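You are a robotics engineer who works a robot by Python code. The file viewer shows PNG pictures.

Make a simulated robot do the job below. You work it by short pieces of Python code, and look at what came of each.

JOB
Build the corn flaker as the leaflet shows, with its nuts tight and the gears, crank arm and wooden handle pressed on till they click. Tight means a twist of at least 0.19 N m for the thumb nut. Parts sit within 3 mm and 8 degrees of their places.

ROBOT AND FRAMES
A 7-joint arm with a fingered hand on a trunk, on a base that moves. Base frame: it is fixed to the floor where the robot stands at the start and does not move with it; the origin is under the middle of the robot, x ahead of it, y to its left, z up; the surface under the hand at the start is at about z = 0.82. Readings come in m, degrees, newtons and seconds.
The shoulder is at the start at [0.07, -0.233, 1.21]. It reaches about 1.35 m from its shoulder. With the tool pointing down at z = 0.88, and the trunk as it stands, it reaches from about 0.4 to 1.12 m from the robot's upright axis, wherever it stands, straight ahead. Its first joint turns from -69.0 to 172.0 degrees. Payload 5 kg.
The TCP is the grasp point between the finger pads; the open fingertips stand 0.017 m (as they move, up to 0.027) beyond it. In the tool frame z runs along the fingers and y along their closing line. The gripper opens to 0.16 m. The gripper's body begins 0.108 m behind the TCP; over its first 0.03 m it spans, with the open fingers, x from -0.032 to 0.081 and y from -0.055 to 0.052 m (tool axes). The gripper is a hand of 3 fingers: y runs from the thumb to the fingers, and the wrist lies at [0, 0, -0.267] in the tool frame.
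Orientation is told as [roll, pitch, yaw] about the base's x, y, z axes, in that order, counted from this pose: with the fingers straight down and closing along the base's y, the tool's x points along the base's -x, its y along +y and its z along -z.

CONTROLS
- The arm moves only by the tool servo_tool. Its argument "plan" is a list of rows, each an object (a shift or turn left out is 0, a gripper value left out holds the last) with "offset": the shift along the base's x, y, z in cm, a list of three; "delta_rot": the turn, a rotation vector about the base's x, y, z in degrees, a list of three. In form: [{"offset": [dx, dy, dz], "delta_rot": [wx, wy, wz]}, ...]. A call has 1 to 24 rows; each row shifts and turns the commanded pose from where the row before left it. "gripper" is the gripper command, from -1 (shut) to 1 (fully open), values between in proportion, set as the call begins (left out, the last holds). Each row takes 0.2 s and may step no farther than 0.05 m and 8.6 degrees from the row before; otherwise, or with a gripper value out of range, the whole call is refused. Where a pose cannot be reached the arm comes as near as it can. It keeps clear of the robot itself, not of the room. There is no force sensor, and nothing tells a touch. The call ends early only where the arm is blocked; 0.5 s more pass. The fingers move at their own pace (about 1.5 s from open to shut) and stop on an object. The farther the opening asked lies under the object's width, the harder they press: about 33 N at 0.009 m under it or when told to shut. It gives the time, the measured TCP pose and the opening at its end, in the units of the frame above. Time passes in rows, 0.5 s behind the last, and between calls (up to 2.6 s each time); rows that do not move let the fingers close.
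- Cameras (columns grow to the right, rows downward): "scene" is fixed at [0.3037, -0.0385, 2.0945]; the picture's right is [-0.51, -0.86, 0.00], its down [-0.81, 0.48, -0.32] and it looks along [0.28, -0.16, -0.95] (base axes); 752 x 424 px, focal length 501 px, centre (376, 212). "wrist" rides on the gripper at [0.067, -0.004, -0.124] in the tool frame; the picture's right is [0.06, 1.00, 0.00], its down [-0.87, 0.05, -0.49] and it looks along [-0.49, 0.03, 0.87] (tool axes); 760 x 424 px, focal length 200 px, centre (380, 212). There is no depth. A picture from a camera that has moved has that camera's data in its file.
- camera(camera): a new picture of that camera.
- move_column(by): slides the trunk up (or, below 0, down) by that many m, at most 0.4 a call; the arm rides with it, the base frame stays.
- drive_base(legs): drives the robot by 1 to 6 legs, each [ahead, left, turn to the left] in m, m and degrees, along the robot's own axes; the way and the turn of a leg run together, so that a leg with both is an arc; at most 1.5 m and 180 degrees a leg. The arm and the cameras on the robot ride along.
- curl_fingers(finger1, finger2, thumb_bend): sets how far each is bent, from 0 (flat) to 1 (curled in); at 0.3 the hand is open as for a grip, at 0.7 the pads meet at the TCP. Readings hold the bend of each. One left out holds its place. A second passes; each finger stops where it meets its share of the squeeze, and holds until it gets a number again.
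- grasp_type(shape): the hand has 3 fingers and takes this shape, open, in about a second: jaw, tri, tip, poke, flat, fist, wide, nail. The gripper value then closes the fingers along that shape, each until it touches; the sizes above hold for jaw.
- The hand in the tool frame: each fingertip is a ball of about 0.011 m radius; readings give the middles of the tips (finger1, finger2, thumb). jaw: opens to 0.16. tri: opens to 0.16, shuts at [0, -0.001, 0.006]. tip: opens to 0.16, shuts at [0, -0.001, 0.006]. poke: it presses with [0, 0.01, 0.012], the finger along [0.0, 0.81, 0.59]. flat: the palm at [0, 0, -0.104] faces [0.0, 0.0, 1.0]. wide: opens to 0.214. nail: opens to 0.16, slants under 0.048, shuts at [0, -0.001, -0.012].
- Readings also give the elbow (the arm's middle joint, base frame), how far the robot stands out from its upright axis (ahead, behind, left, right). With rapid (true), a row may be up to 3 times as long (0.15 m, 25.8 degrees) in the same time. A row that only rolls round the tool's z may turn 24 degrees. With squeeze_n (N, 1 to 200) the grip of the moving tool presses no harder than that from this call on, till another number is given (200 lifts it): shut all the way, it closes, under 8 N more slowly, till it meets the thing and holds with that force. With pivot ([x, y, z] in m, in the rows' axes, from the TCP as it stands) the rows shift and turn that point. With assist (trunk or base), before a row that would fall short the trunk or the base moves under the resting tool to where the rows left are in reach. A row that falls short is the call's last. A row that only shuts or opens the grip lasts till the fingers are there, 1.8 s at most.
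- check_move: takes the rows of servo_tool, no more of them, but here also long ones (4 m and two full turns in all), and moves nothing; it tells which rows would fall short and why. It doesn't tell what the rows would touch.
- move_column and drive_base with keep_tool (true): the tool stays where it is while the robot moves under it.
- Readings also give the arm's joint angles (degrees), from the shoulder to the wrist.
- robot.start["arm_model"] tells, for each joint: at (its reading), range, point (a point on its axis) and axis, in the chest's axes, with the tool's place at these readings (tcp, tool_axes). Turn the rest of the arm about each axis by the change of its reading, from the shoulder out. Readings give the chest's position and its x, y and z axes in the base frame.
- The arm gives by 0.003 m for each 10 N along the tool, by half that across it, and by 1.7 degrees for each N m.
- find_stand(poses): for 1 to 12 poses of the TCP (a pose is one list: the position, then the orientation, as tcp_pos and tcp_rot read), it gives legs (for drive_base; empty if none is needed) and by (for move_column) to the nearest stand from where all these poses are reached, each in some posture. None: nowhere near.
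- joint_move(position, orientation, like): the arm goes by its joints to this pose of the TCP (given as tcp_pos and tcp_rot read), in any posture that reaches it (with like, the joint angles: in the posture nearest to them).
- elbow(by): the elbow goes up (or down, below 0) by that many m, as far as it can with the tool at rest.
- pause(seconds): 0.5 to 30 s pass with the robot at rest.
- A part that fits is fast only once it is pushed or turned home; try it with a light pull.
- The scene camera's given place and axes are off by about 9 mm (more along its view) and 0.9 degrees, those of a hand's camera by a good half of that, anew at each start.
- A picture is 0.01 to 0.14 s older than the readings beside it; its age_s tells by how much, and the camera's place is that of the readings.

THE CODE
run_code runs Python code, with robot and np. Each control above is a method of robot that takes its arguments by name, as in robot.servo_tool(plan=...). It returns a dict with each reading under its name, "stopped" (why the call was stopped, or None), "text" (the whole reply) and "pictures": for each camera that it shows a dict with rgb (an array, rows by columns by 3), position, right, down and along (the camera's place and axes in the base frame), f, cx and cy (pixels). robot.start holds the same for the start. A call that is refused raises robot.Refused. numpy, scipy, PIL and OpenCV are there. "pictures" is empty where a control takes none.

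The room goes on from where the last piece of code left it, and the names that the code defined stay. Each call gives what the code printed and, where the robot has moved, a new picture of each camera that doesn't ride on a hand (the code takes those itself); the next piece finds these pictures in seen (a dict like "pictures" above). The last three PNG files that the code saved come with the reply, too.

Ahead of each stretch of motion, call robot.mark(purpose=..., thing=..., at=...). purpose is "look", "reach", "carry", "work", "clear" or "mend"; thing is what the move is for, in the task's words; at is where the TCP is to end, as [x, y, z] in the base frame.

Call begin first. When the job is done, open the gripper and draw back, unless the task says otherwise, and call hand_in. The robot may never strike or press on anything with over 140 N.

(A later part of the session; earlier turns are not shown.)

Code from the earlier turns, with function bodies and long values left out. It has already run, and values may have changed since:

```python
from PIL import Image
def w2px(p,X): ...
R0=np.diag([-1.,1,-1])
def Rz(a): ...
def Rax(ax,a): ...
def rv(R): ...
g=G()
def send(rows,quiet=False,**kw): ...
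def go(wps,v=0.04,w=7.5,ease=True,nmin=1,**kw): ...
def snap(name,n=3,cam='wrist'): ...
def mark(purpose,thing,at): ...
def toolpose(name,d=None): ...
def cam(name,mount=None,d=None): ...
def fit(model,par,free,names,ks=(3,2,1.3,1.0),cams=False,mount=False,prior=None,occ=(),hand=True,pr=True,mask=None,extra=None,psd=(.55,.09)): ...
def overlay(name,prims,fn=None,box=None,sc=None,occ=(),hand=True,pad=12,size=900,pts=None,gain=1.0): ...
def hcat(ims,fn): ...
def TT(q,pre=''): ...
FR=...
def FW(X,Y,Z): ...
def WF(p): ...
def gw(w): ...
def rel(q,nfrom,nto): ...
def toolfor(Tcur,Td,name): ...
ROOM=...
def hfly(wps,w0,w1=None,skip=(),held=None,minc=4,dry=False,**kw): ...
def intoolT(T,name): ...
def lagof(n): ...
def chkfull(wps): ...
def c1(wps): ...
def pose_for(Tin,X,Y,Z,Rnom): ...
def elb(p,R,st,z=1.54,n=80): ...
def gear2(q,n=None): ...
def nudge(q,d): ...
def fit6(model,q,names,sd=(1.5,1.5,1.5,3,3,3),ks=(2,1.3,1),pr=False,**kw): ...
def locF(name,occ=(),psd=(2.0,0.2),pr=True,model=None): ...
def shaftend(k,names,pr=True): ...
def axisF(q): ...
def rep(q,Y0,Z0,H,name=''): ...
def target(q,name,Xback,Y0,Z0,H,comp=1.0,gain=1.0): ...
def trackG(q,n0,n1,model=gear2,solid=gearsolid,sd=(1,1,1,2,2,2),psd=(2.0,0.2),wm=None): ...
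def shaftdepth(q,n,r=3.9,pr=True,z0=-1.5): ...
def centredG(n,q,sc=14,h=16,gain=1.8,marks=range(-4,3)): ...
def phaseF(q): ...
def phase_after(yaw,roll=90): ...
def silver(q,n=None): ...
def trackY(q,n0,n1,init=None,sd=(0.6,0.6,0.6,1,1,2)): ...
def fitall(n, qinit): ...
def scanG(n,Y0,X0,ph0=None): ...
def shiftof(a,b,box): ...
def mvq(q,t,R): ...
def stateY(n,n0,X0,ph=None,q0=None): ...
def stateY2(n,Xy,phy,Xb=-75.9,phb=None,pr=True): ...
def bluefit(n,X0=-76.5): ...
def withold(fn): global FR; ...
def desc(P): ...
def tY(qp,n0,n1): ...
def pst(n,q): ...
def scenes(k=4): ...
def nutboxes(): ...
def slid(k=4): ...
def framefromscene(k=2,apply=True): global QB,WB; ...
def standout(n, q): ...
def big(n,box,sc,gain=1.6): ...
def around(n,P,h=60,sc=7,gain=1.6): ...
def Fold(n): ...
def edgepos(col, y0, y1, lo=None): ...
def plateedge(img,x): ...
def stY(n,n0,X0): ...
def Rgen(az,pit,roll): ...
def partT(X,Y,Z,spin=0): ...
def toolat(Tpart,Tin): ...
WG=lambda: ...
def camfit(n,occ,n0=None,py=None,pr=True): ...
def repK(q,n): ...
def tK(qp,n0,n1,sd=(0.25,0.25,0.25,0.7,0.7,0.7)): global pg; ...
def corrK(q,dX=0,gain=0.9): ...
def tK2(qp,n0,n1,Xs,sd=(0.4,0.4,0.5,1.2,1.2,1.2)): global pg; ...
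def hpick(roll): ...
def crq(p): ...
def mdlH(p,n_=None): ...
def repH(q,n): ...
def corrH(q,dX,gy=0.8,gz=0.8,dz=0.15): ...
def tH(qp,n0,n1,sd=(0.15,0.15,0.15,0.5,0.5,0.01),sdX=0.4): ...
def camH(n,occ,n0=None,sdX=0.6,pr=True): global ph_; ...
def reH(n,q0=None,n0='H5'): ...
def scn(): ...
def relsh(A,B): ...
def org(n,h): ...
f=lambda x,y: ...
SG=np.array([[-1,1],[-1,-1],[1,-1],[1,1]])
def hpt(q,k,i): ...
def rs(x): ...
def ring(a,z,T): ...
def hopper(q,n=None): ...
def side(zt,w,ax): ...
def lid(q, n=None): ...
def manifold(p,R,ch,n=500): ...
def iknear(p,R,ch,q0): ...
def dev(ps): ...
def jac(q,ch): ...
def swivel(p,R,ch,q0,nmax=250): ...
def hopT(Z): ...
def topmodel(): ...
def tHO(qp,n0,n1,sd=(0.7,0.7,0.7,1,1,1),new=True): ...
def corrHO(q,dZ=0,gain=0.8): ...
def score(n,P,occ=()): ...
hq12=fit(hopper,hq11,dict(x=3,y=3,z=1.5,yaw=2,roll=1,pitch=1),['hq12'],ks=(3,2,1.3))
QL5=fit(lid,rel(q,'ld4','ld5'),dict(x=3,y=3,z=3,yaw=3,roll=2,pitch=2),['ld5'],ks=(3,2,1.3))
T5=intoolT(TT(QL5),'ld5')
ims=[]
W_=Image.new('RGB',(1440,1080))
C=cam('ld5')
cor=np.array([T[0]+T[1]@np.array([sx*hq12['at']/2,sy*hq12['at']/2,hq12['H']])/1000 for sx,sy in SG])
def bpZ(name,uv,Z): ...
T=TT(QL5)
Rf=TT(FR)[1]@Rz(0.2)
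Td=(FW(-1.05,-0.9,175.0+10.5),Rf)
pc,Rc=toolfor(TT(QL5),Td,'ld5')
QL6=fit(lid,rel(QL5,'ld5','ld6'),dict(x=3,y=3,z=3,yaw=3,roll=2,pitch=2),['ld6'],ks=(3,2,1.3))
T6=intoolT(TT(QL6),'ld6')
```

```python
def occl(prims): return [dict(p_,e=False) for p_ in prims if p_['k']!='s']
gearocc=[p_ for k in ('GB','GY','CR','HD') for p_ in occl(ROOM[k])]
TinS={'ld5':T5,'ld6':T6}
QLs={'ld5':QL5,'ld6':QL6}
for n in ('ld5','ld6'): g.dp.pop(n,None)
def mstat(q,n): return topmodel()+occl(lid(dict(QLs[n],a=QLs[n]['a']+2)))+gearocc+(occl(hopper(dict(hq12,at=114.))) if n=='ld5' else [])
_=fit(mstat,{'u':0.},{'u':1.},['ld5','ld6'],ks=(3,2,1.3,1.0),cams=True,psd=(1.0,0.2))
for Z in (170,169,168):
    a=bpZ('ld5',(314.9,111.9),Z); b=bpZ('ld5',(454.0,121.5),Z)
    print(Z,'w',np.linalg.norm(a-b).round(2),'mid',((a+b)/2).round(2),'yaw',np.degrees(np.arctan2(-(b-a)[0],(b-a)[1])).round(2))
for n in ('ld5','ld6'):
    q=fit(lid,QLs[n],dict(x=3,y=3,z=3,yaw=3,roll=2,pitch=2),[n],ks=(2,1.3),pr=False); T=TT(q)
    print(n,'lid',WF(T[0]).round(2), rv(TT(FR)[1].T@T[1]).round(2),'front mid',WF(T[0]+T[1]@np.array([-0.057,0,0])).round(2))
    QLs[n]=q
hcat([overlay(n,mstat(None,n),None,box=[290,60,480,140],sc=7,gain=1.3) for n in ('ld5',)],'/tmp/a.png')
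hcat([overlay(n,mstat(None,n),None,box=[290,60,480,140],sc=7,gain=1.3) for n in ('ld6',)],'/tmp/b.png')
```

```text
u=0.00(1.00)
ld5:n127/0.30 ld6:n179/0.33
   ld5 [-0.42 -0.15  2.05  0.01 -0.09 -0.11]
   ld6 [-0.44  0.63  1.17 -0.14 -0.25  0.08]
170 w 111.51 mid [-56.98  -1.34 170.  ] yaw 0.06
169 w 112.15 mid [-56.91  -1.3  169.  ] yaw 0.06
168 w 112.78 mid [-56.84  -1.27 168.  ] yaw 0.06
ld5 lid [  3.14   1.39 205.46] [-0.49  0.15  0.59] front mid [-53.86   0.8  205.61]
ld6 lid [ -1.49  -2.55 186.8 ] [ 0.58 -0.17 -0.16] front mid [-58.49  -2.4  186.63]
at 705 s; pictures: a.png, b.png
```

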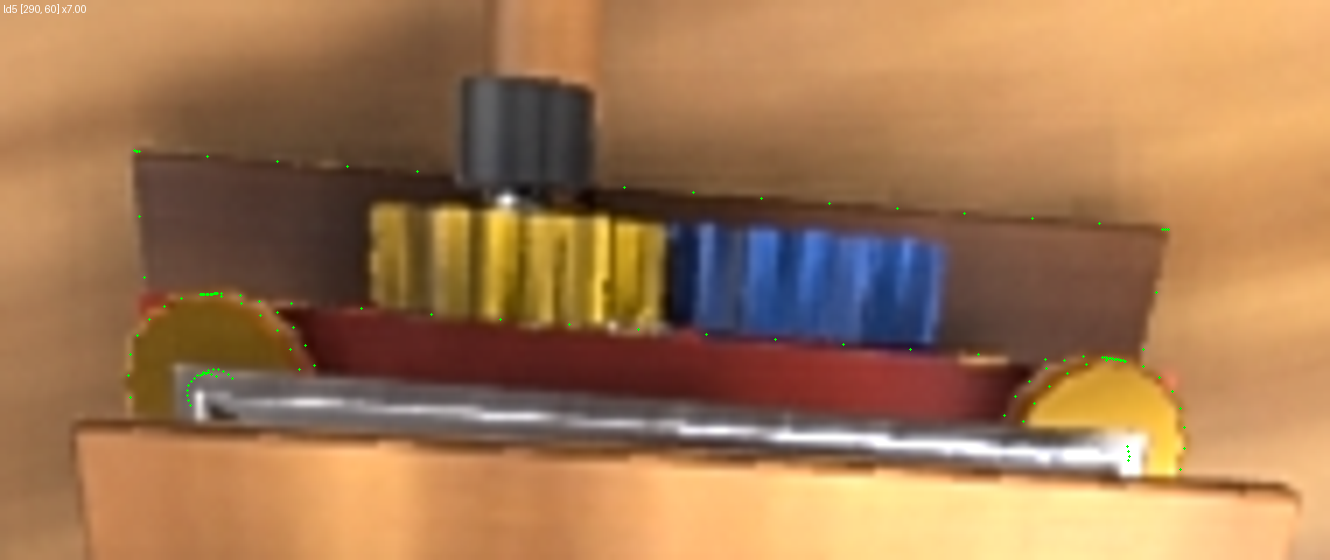

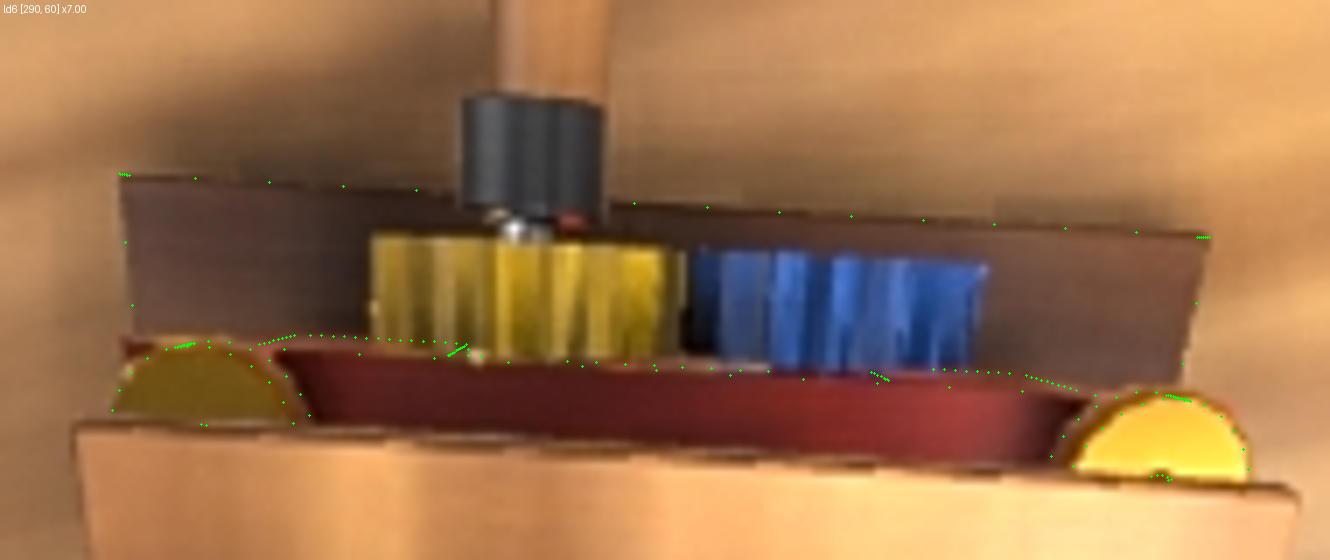

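```python
Rfr=TT(FR)[1]
p1=g.p+Rfr@np.array([0.3,1.5,-3.5])/1000
p2=g.p+Rfr@np.array([0.3,1.5,-11.3])/1000
r=go([(p1,None),(p2,None)],v=0.004)
snap('ld7')
def lidmeas(n,prev):
    QLs[n]=fit(lid,rel(QLs[prev],prev,n),dict(x=3,y=3,z=3,yaw=3,roll=2,pitch=2),[n],ks=(3,2,1.3),pr=False)
    _=fit(mstat,{'u':0.},{'u':1.},[n],ks=(3,2,1.3,1.0),cams=True,psd=(1.0,0.2))
    q=fit(lid,QLs[n],dict(x=3,y=3,z=3,yaw=3,roll=2,pitch=2),[n],ks=(2,1.3)); T=TT(q); QLs[n]=q
    Ti=intoolT(T,n)
    print(n,'lid',WF(T[0]).round(2), rv(TT(FR)[1].T@T[1]).round(2),'in tool',(Ti[0]*1000).round(2), rv(Ti[1]@R0.T).round(2),'tool',WF(toolpose(n)[0]).round(2))
lidmeas('ld7','ld6')
print('tool before',WF(toolpose('ld6')[0]).round(2))
overlay('ld7',lid(QLs['ld7'])+topmodel(),'/tmp/a.png',box=[240,20,540,290],size=1200,gain=1.3)
```

```text
t 706.1 stop None tcp [0.7769, -0.1798, 1.0366] [0.9, -0.3, -33.6] w 0.0123 | err mm [ 0.8 -6.8  1.9] deg [ 0.    0.56 -1.01] | q [92.1, 14.5, -112.2, 80.1, -68.0, 5.1, 89.0]
u=0.00(1.00)
ld7:n184/0.40
   ld7 [-1.17  0.22  1.25 -0.03 -0.15  0.08]
x=777.12(0.09) y=-176.61(0.08) z=1018.63(0.17) yaw=-32.35(0.14) roll=1.19(0.23) pitch=-0.18(0.19)
ld7:n115/0.30
ld7 lid [ -1.45  -0.8  176.84] [ 1.19 -0.18 -0.08] in tool [ 0.52  2.84 19.35] [-0.22  0.33 -1.09] tool [ -1.16  -3.98 196.14]
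tool before [ -1.2   -5.66 206.28]
at 706 s; pictures: scene, a.png
```

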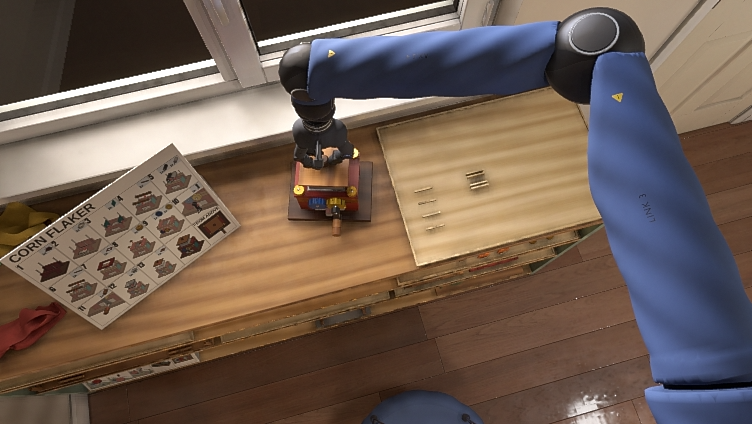

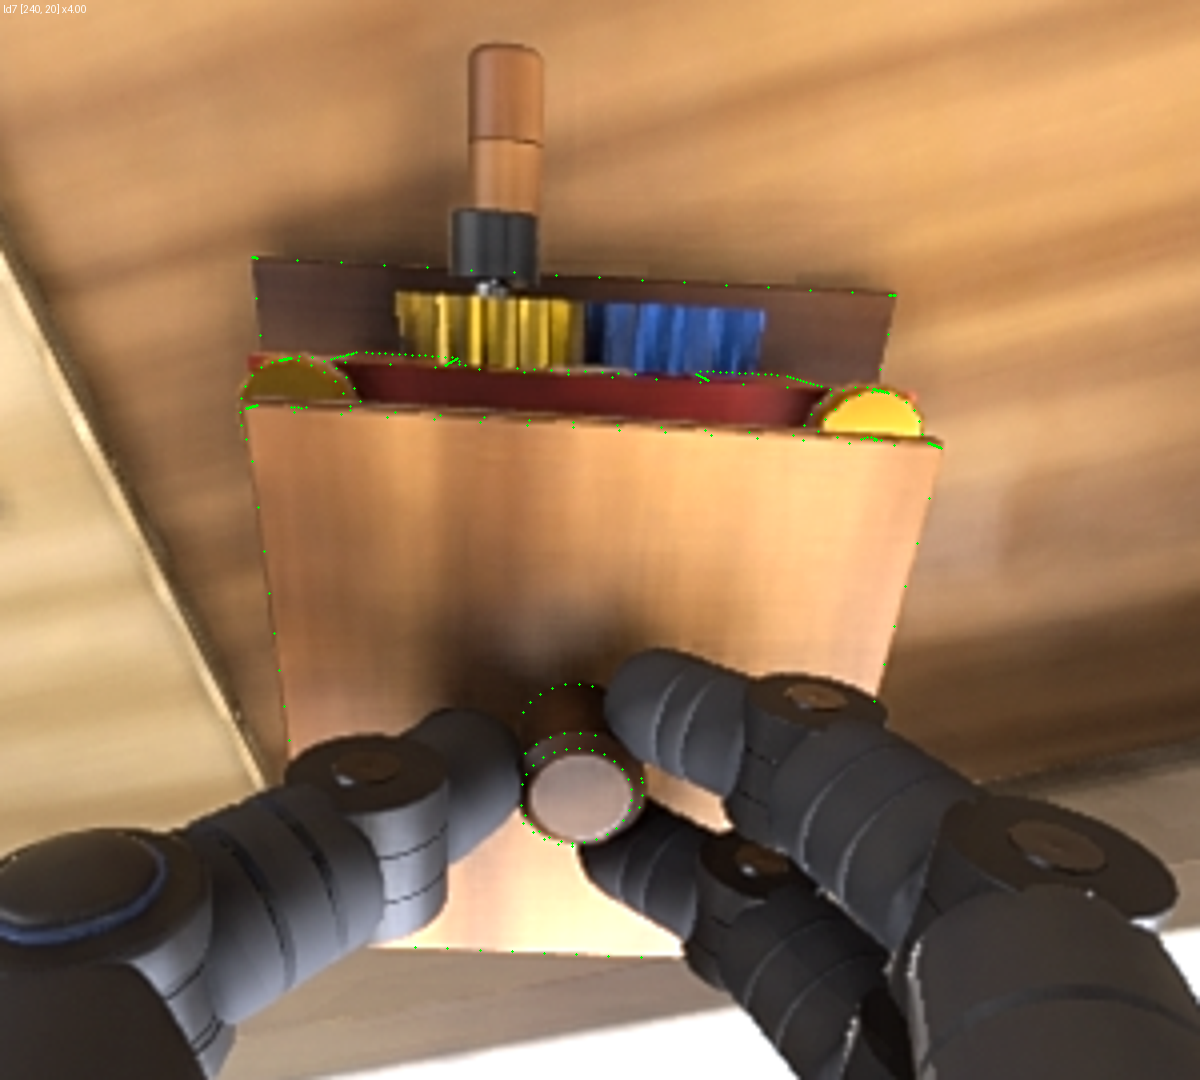

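```python
r=send([{'offset':[0,0,-0.2]}])
snap('ld8')
lidmeas('ld8','ld7')
```

```text
t 706.4 stop None tcp [0.7769, -0.1796, 1.0361] [1.0, -0.2, -33.6] w 0.0124 | err mm [ 0.8 -6.6  3.4] deg [ 0.14  0.59 -1.01] | q [92.0, 14.5, -112.2, 80.0, -68.0, 5.0, 89.0]
u=0.00(1.00)
ld8:n189/0.40
   ld8 [-0.93  0.1   1.2  -0.06 -0.05  0.1 ]
x=777.22(0.09) y=-176.47(0.08) z=1018.33(0.17) yaw=-32.49(0.14) roll=1.11(0.24) pitch=-0.05(0.18)
ld8:n120/0.31
ld8 lid [ -1.44  -0.63 176.53] [ 1.11 -0.05 -0.22] in tool [ 0.54  2.79 19.09] [-0.15  0.35 -0.94] tool [ -1.08  -3.74 195.57]
at 706 s; pictures: scene
```

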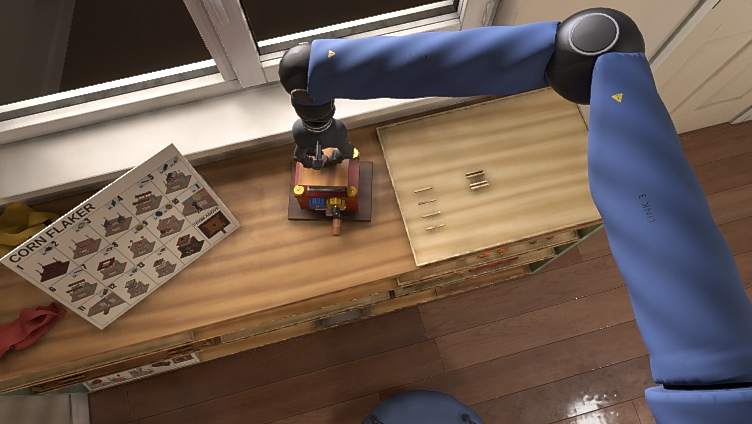

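```python
mark('clear','lid',g.p+np.array([-0.12,0.0,0.13]))
r=send([{'offset':[0,0,0.2]}],gripper=gw(0.042))
snap('ld9')
QLs['ld9']=fit(lid,QLs['ld8'],dict(x=3,y=3,z=3,yaw=3,roll=2,pitch=2),['ld9'],ks=(3,2,1.3),pr=False)
def lidmeas2(n):
    _=fit(mstat,{'u':0.},{'u':1.},[n],ks=(3,2,1.3,1.0),cams=True,psd=(1.0,0.2))
    q=fit(lid,QLs[n],dict(x=3,y=3,z=3,yaw=3,roll=2,pitch=2),[n],ks=(2,1.3)); T=TT(q); QLs[n]=q
    Ti=intoolT(T,n)
    print(n,'lid',WF(T[0]).round(2), rv(TT(FR)[1].T@T[1]).round(2),'in tool',(Ti[0]*1000).round(2), rv(Ti[1]@R0.T).round(2),'tool',WF(toolpose(n)[0]).round(2))
lidmeas2('ld9')
print(g.last['fingertips'])
overlay('ld9',lid(QLs['ld9'])+topmodel(),'/tmp/a.png',box=[240,20,540,290],size=1200,gain=1.3)
```

```text
t 707.1 stop None tcp [0.7769, -0.1808, 1.0358] [0.9, -0.1, -33.5] w 0.0159 | err mm [ 0.8 -7.8  1.1] deg [ 0.11  0.73 -0.91] | q [92.0, 14.5, -112.2, 79.9, -68.1, 5.1, 88.8]
u=0.00(1.00)
ld9:n173/0.39
   ld9 [-0.59  0.54  1.45 -0.08 -0.17  0.01]
x=777.08(0.09) y=-176.27(0.08) z=1018.33(0.16) yaw=-32.23(0.15) roll=0.71(0.23) pitch=-0.31(0.17)
ld9:n142/0.33
ld9 lid [ -1.66  -0.53 176.53] [ 0.71 -0.31  0.04] in tool [ 1.55  3.12 18.72] [ 0.24  0.09 -1.24] tool [ -0.31  -3.99 195.2 ]
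[[0.0142, 0.0209, 0.0064], [-0.0154, 0.0183, 0.0062], [-0.0002, -0.0206, 0.0051]]
at 707 s; pictures: scene, a.png
```

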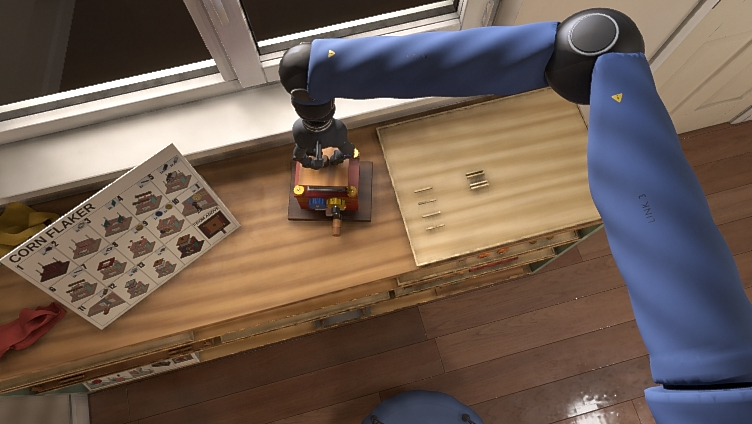

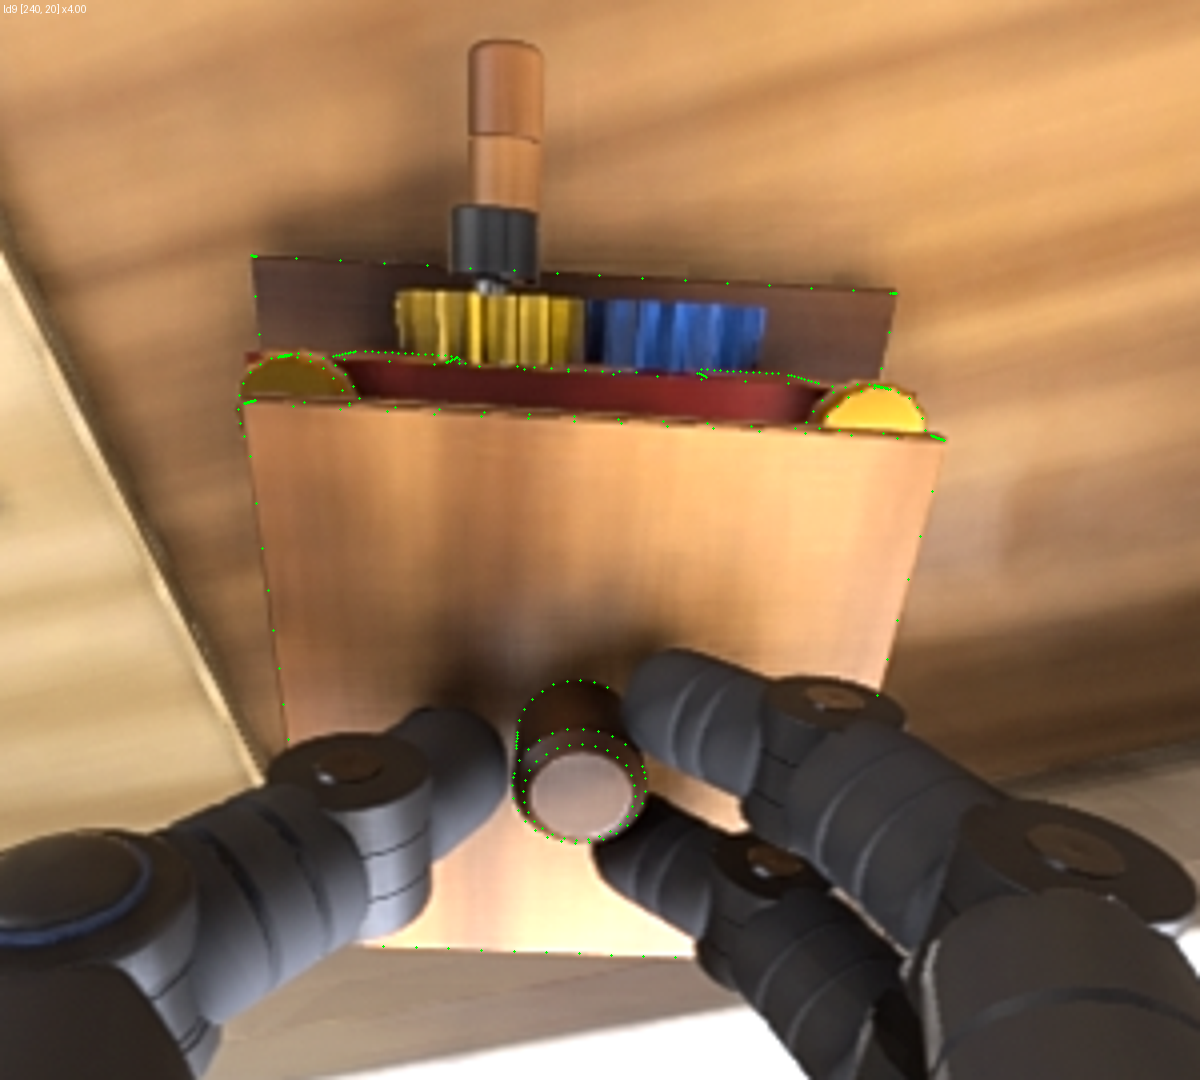

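```python
snap('ld10',2)
rr=robot.camera(camera='wrist'); print({k:rr.get(k) for k in ('grip_width','fingertips','tcp_pos')})
overlay('ld10',lid(QLs['ld9']),'/tmp/a.png',box=[240,20,540,290],size=900,gain=1.3)
ROOM['lid']=lid(QLs['ld9'])
Rb=Rax(Rfr[:,1],-14)@g.R
print('tool z in frame',Rfr.T@Rb[:,2])
pb=g.p+Rfr@np.array([-0.19,0.0,0.05])
wl=[(g.p+np.array([0,0,0.055]),None),(pb,Rb)]
hfly(wl,0.042,dry=True,rad=0.025,v=0.035); print(chkfull(wl)); print(pb)
```

```text
{'grip_width': None, 'fingertips': None, 'tcp_pos': None}
tool z in frame [ 0.25506481  0.02094695 -0.96669704]
clear: [(np.float64(6.5), 'lid', np.int64(0), [15, 32, 6]), (np.float64(18.9), 'hopper', np.int64(0), [15, 32, 6]), (np.float64(65.6), 'nFL', np.int64(0), [15, 32, 6]), (np.float64(65.9), 'frame', np.int64(0), [15, 32, 6])]
not moved; rows 8
every row is in reach
fingertips at the last pose, as now bent (base frame): [[0.622, -0.044, 1.075], [0.646, -0.061, 1.083], [0.597, -0.108, 1.08]]
[ 0.61541845 -0.07160283  1.08469516]
at 708 s; pictures: scene, a.png
```

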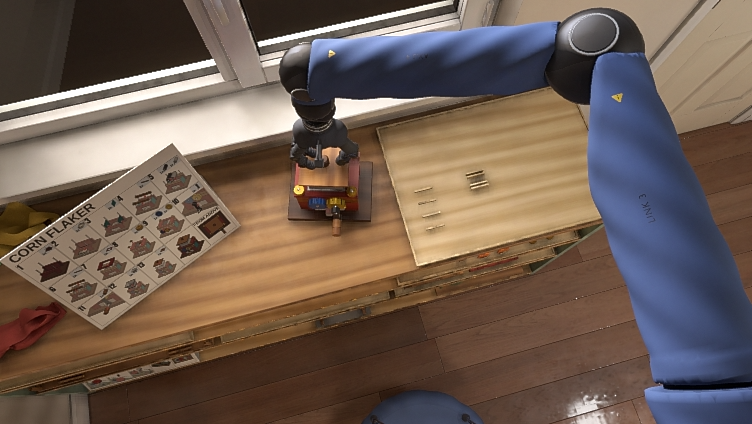

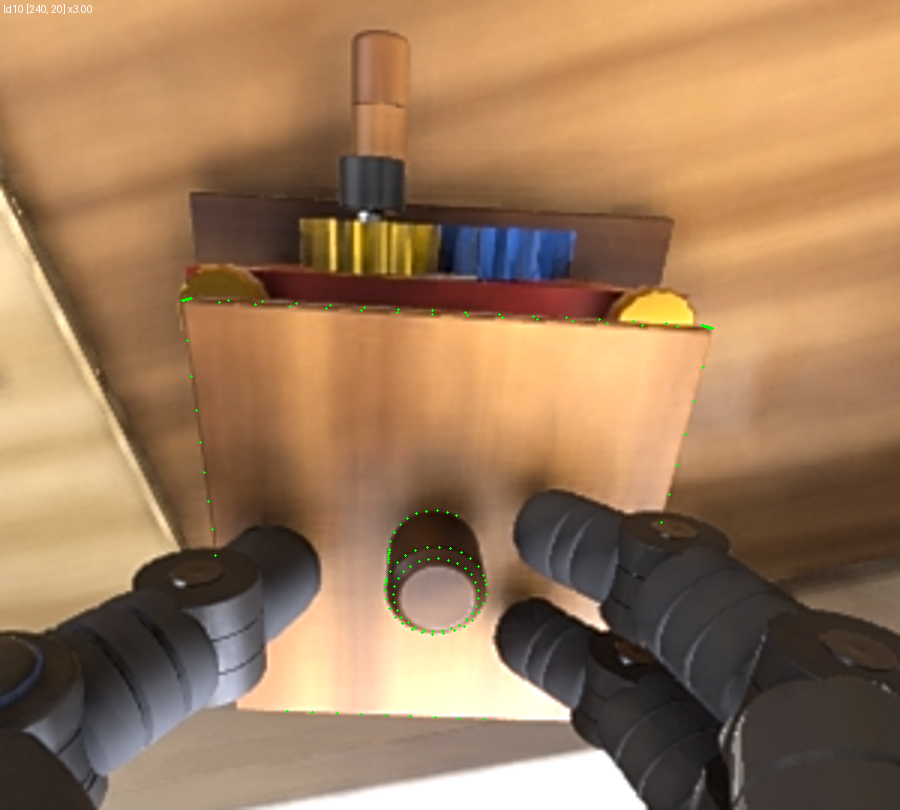

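```python
mark('clear','lid',pb)
r=hfly(wl,0.042,0.16,rad=0.025,v=0.035,gripper=1.0)
snap('fin1',4)
Image.fromarray(np.clip(g.pics['fin1']['rgb']*1.3,0,255).astype(np.uint8)).crop([270,130,490,350]).resize((1100,1100),Image.BICUBIC).save('/tmp/a.png')
snap('finS',4,'scene')
Image.fromarray(np.clip(g.pics['finS']['rgb']*1.3,0,255).astype(np.uint8)).crop([260,90,640,280]).resize((1520,760),Image.BICUBIC).save('/tmp/b.png')
```

```text
clear: [(np.float64(6.5), 'lid', np.int64(0), [15, 32, 6]), (np.float64(18.9), 'hopper', np.int64(0), [15, 32, 6]), (np.float64(65.6), 'nFL', np.int64(0), [15, 32, 6]), (np.float64(65.9), 'frame', np.int64(0), [15, 32, 6])]
clear: [(np.float64(26.3), 'lid', np.int64(0), [0, -92, 5]), (np.float64(30.2), 'hopper', np.int64(0), [0, -92, 5]), (np.float64(66.1), 'nFL', np.int64(0), [15, 90, 6]), (np.float64(66.2), 'frame', np.int64(0), [15, 90, 6])]
t 710.4 stop None tcp [0.6147, -0.0777, 1.084] [1.3, -14.2, -33.4] w 0.1595 | err mm [-0.7 -6.1 -0.7] deg [ 0.32  0.47 -0.79] | q [99.1, 8.9, -114.6, 110.4, -71.9, -12.3, 122.8]
at 710 s; pictures: scene, a.png, b.png
```

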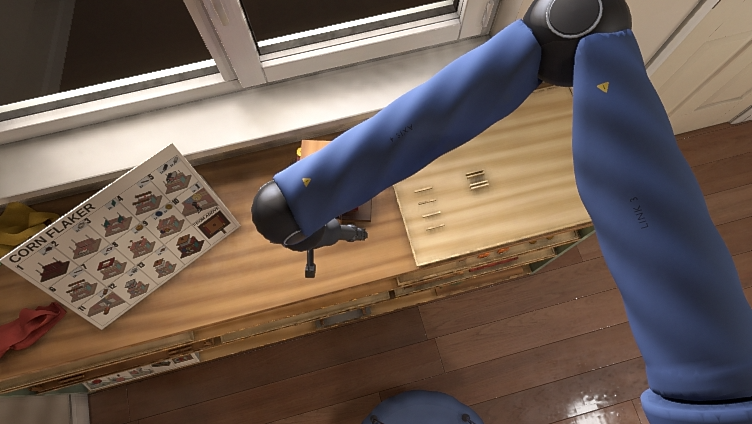

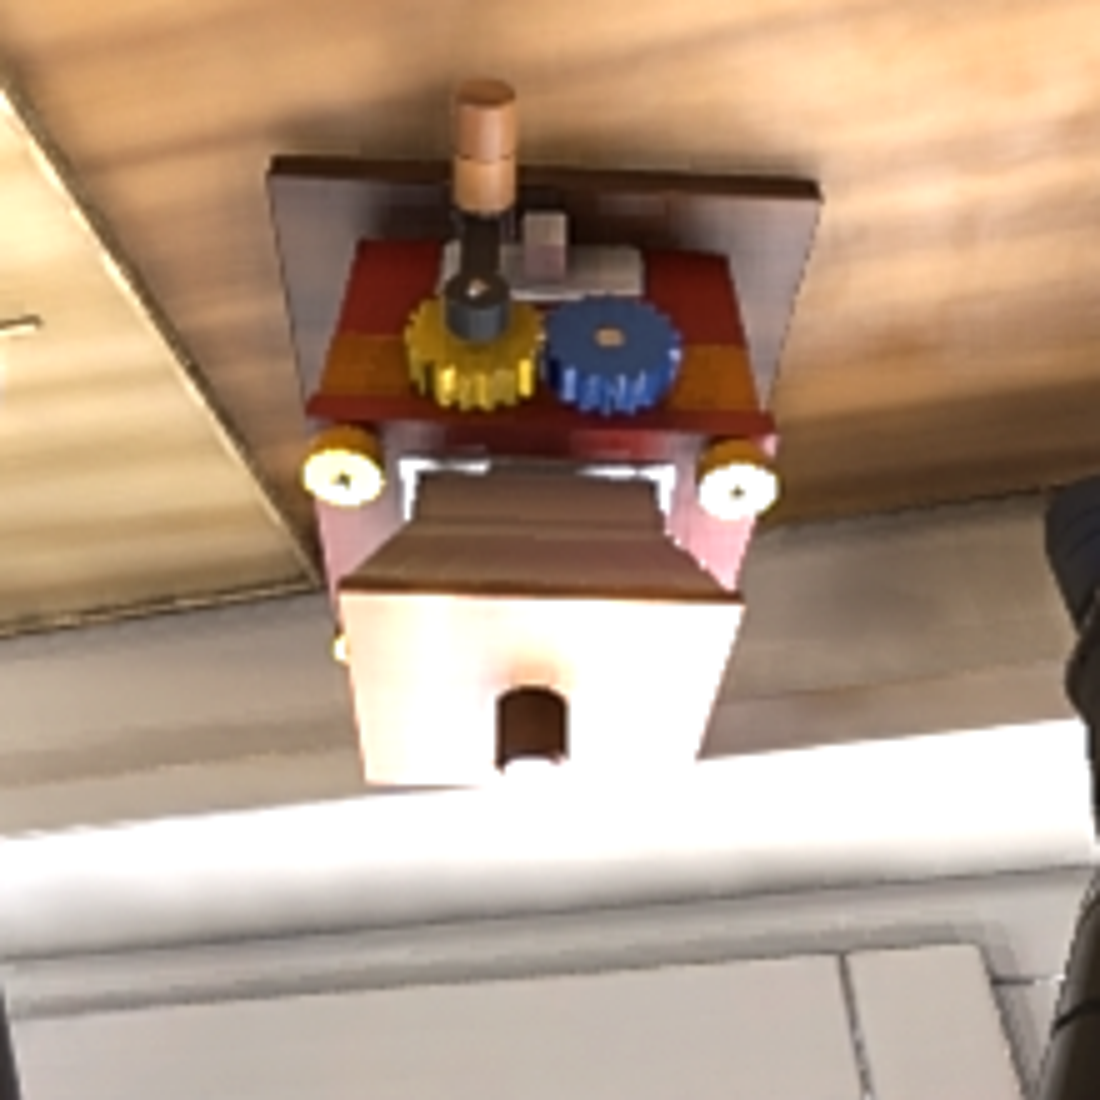

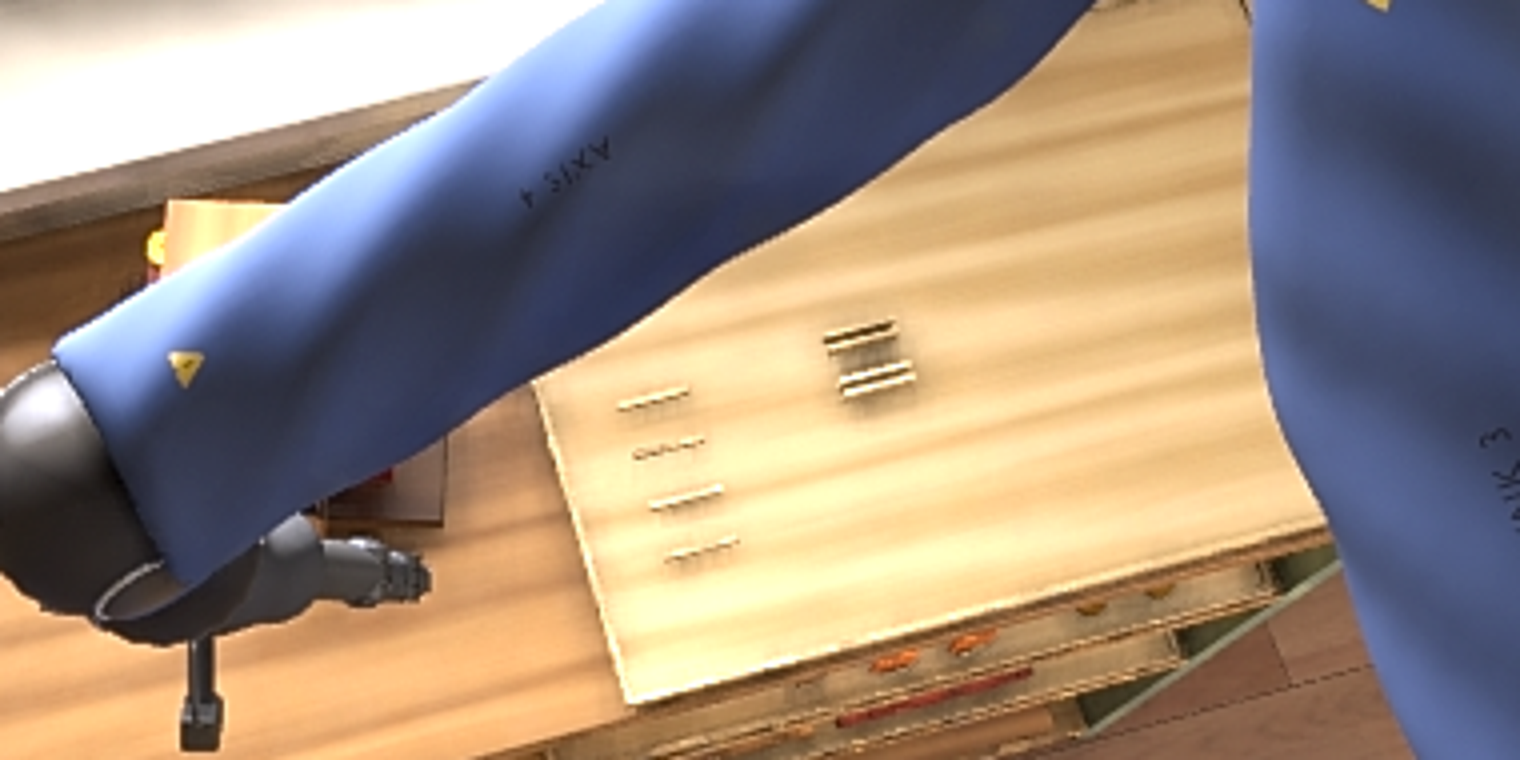

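```python
n='fin1'
QLs[n]=QLs['ld9']
def mst2(q,n): return topmodel()+occl(lid(dict(QLs[n],a=QLs[n]['a']+2)))+gearocc+occl(hopper(hq12))+occl(ROOM['drawer'])
_=fit(mst2,{'u':0.},{'u':1.},[n],ks=(3,2,1.3,1.0),cams=True,psd=(1.5,0.3))
q=fit(lid,QLs[n],dict(x=3,y=3,z=3,yaw=3,roll=2,pitch=2),[n],ks=(2,1.3)); T=TT(q)
print('lid',WF(T[0]).round(2), rv(TT(FR)[1].T@T[1]).round(2))
allp=lid(q)+hopper(hq12)+topmodel()+[p_ for k in ('GB','GY','CR','HD','drawer','LF','UF') for p_ in ROOM[k]]
a=overlay(n,allp,None,box=[310,135,450,300],sc=6,gain=1.0)
b=Image.fromarray(np.clip((g.pics[n]['rgb']/255.)**0.75*255,0,255).astype(np.uint8)).crop([310,135,450,300]).resize(a.size,Image.LANCZOS)
hcat([a.rotate(180),b.rotate(180)],'/tmp/a.png')
print(list(g.pics)[:40])
```

```text
u=0.00(1.00)
fin1:n462/0.30
   fin1 [ 0.06 -0.13 -1.16 -0.01 -0.07 -0.04]
x=777.23(0.56) y=-175.69(0.35) z=1017.92(0.37) yaw=-32.54(0.26) roll=0.12(0.28) pitch=0.18(0.21)
fin1:n199/0.23
lid [-1.8500e+00  4.0000e-02  1.7613e+02] [ 0.12  0.18 -0.27]
['W0', 'S0', 'W1', 'A', 'S1', 'L1', 'L2', 'L3', 'F1', 'F2', 'D1', 'D2', 'D3', 'D4', 'D5', 'D6', 'D7', 'S2', 'P1', 'P2', 'P3', 'P4', 'P5', 'P6', 'P7', 'P8', 'Q1', 'Q2', 'Q3', 'Q4', 'Q7', 'B1', 'B2', 'B3', 'B4', 'B5', 'B6', 'B7', 'S3', 'B8']
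at 710 s; pictures: a.png
```

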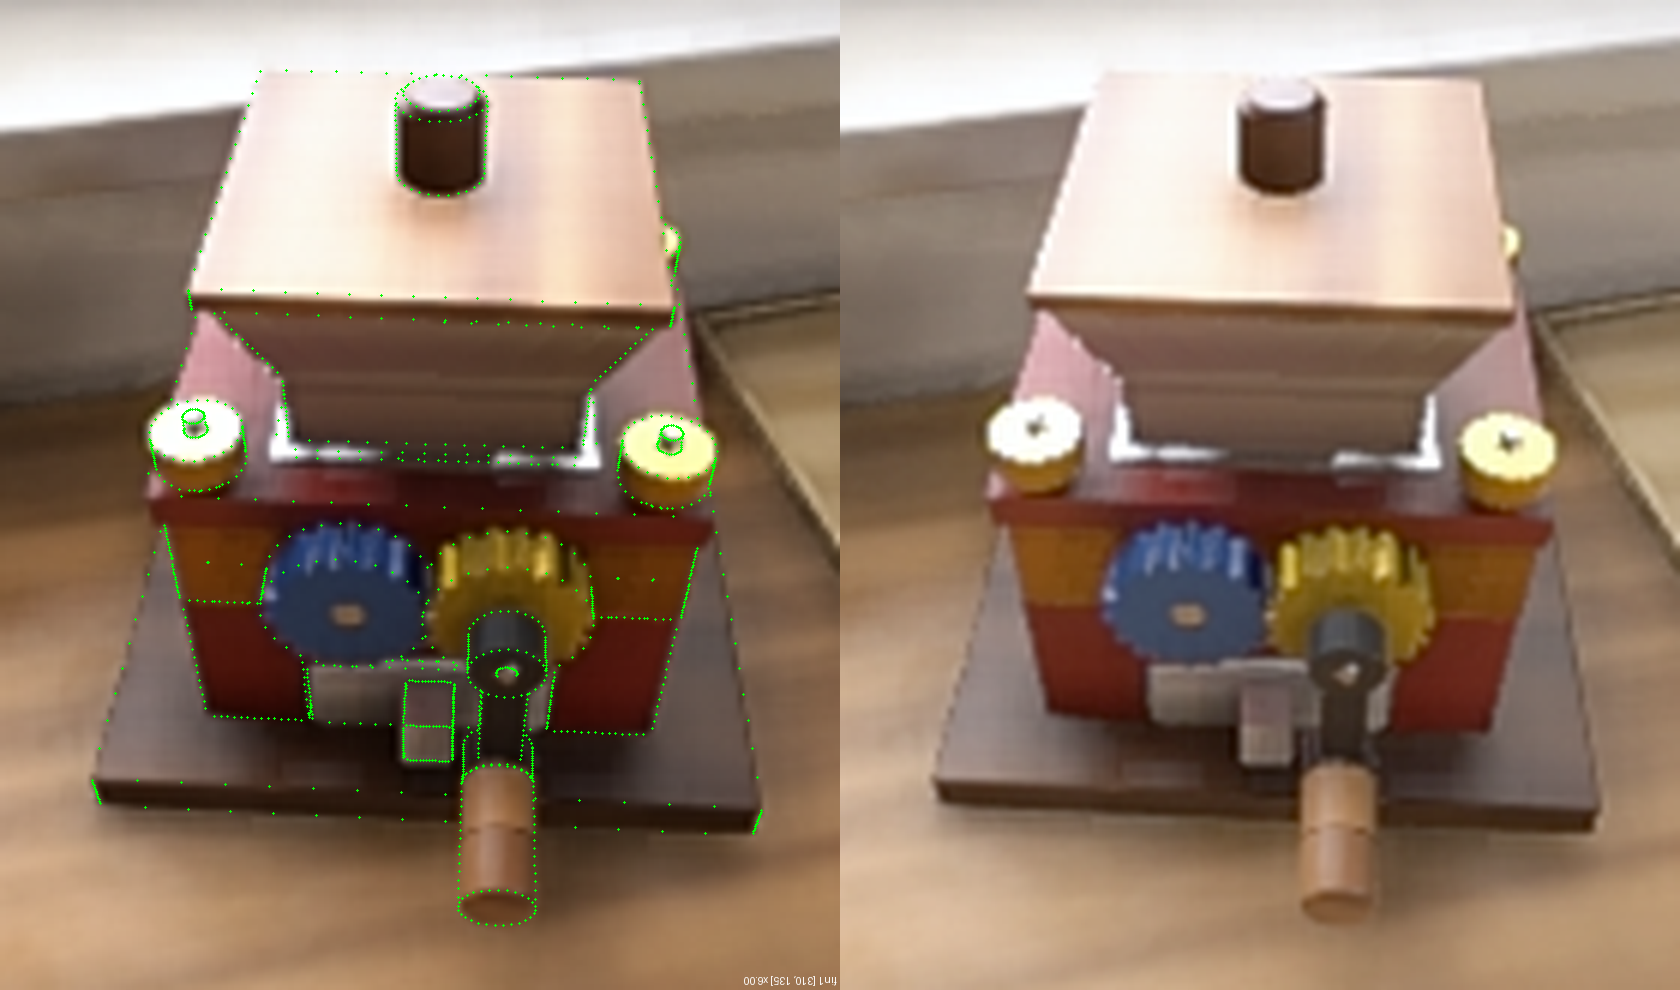

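```python
for i,n in enumerate(('L1','L2','L3')):
    im=Image.fromarray(np.clip(g.pics[n]['rgb'],0,255).astype(np.uint8)).resize((1900,1060),Image.LANCZOS).rotate(180)
    im.save('/tmp/l%d.png'%i)
```

```text
at 710 s; pictures: l0.png, l1.png, l2.png
```

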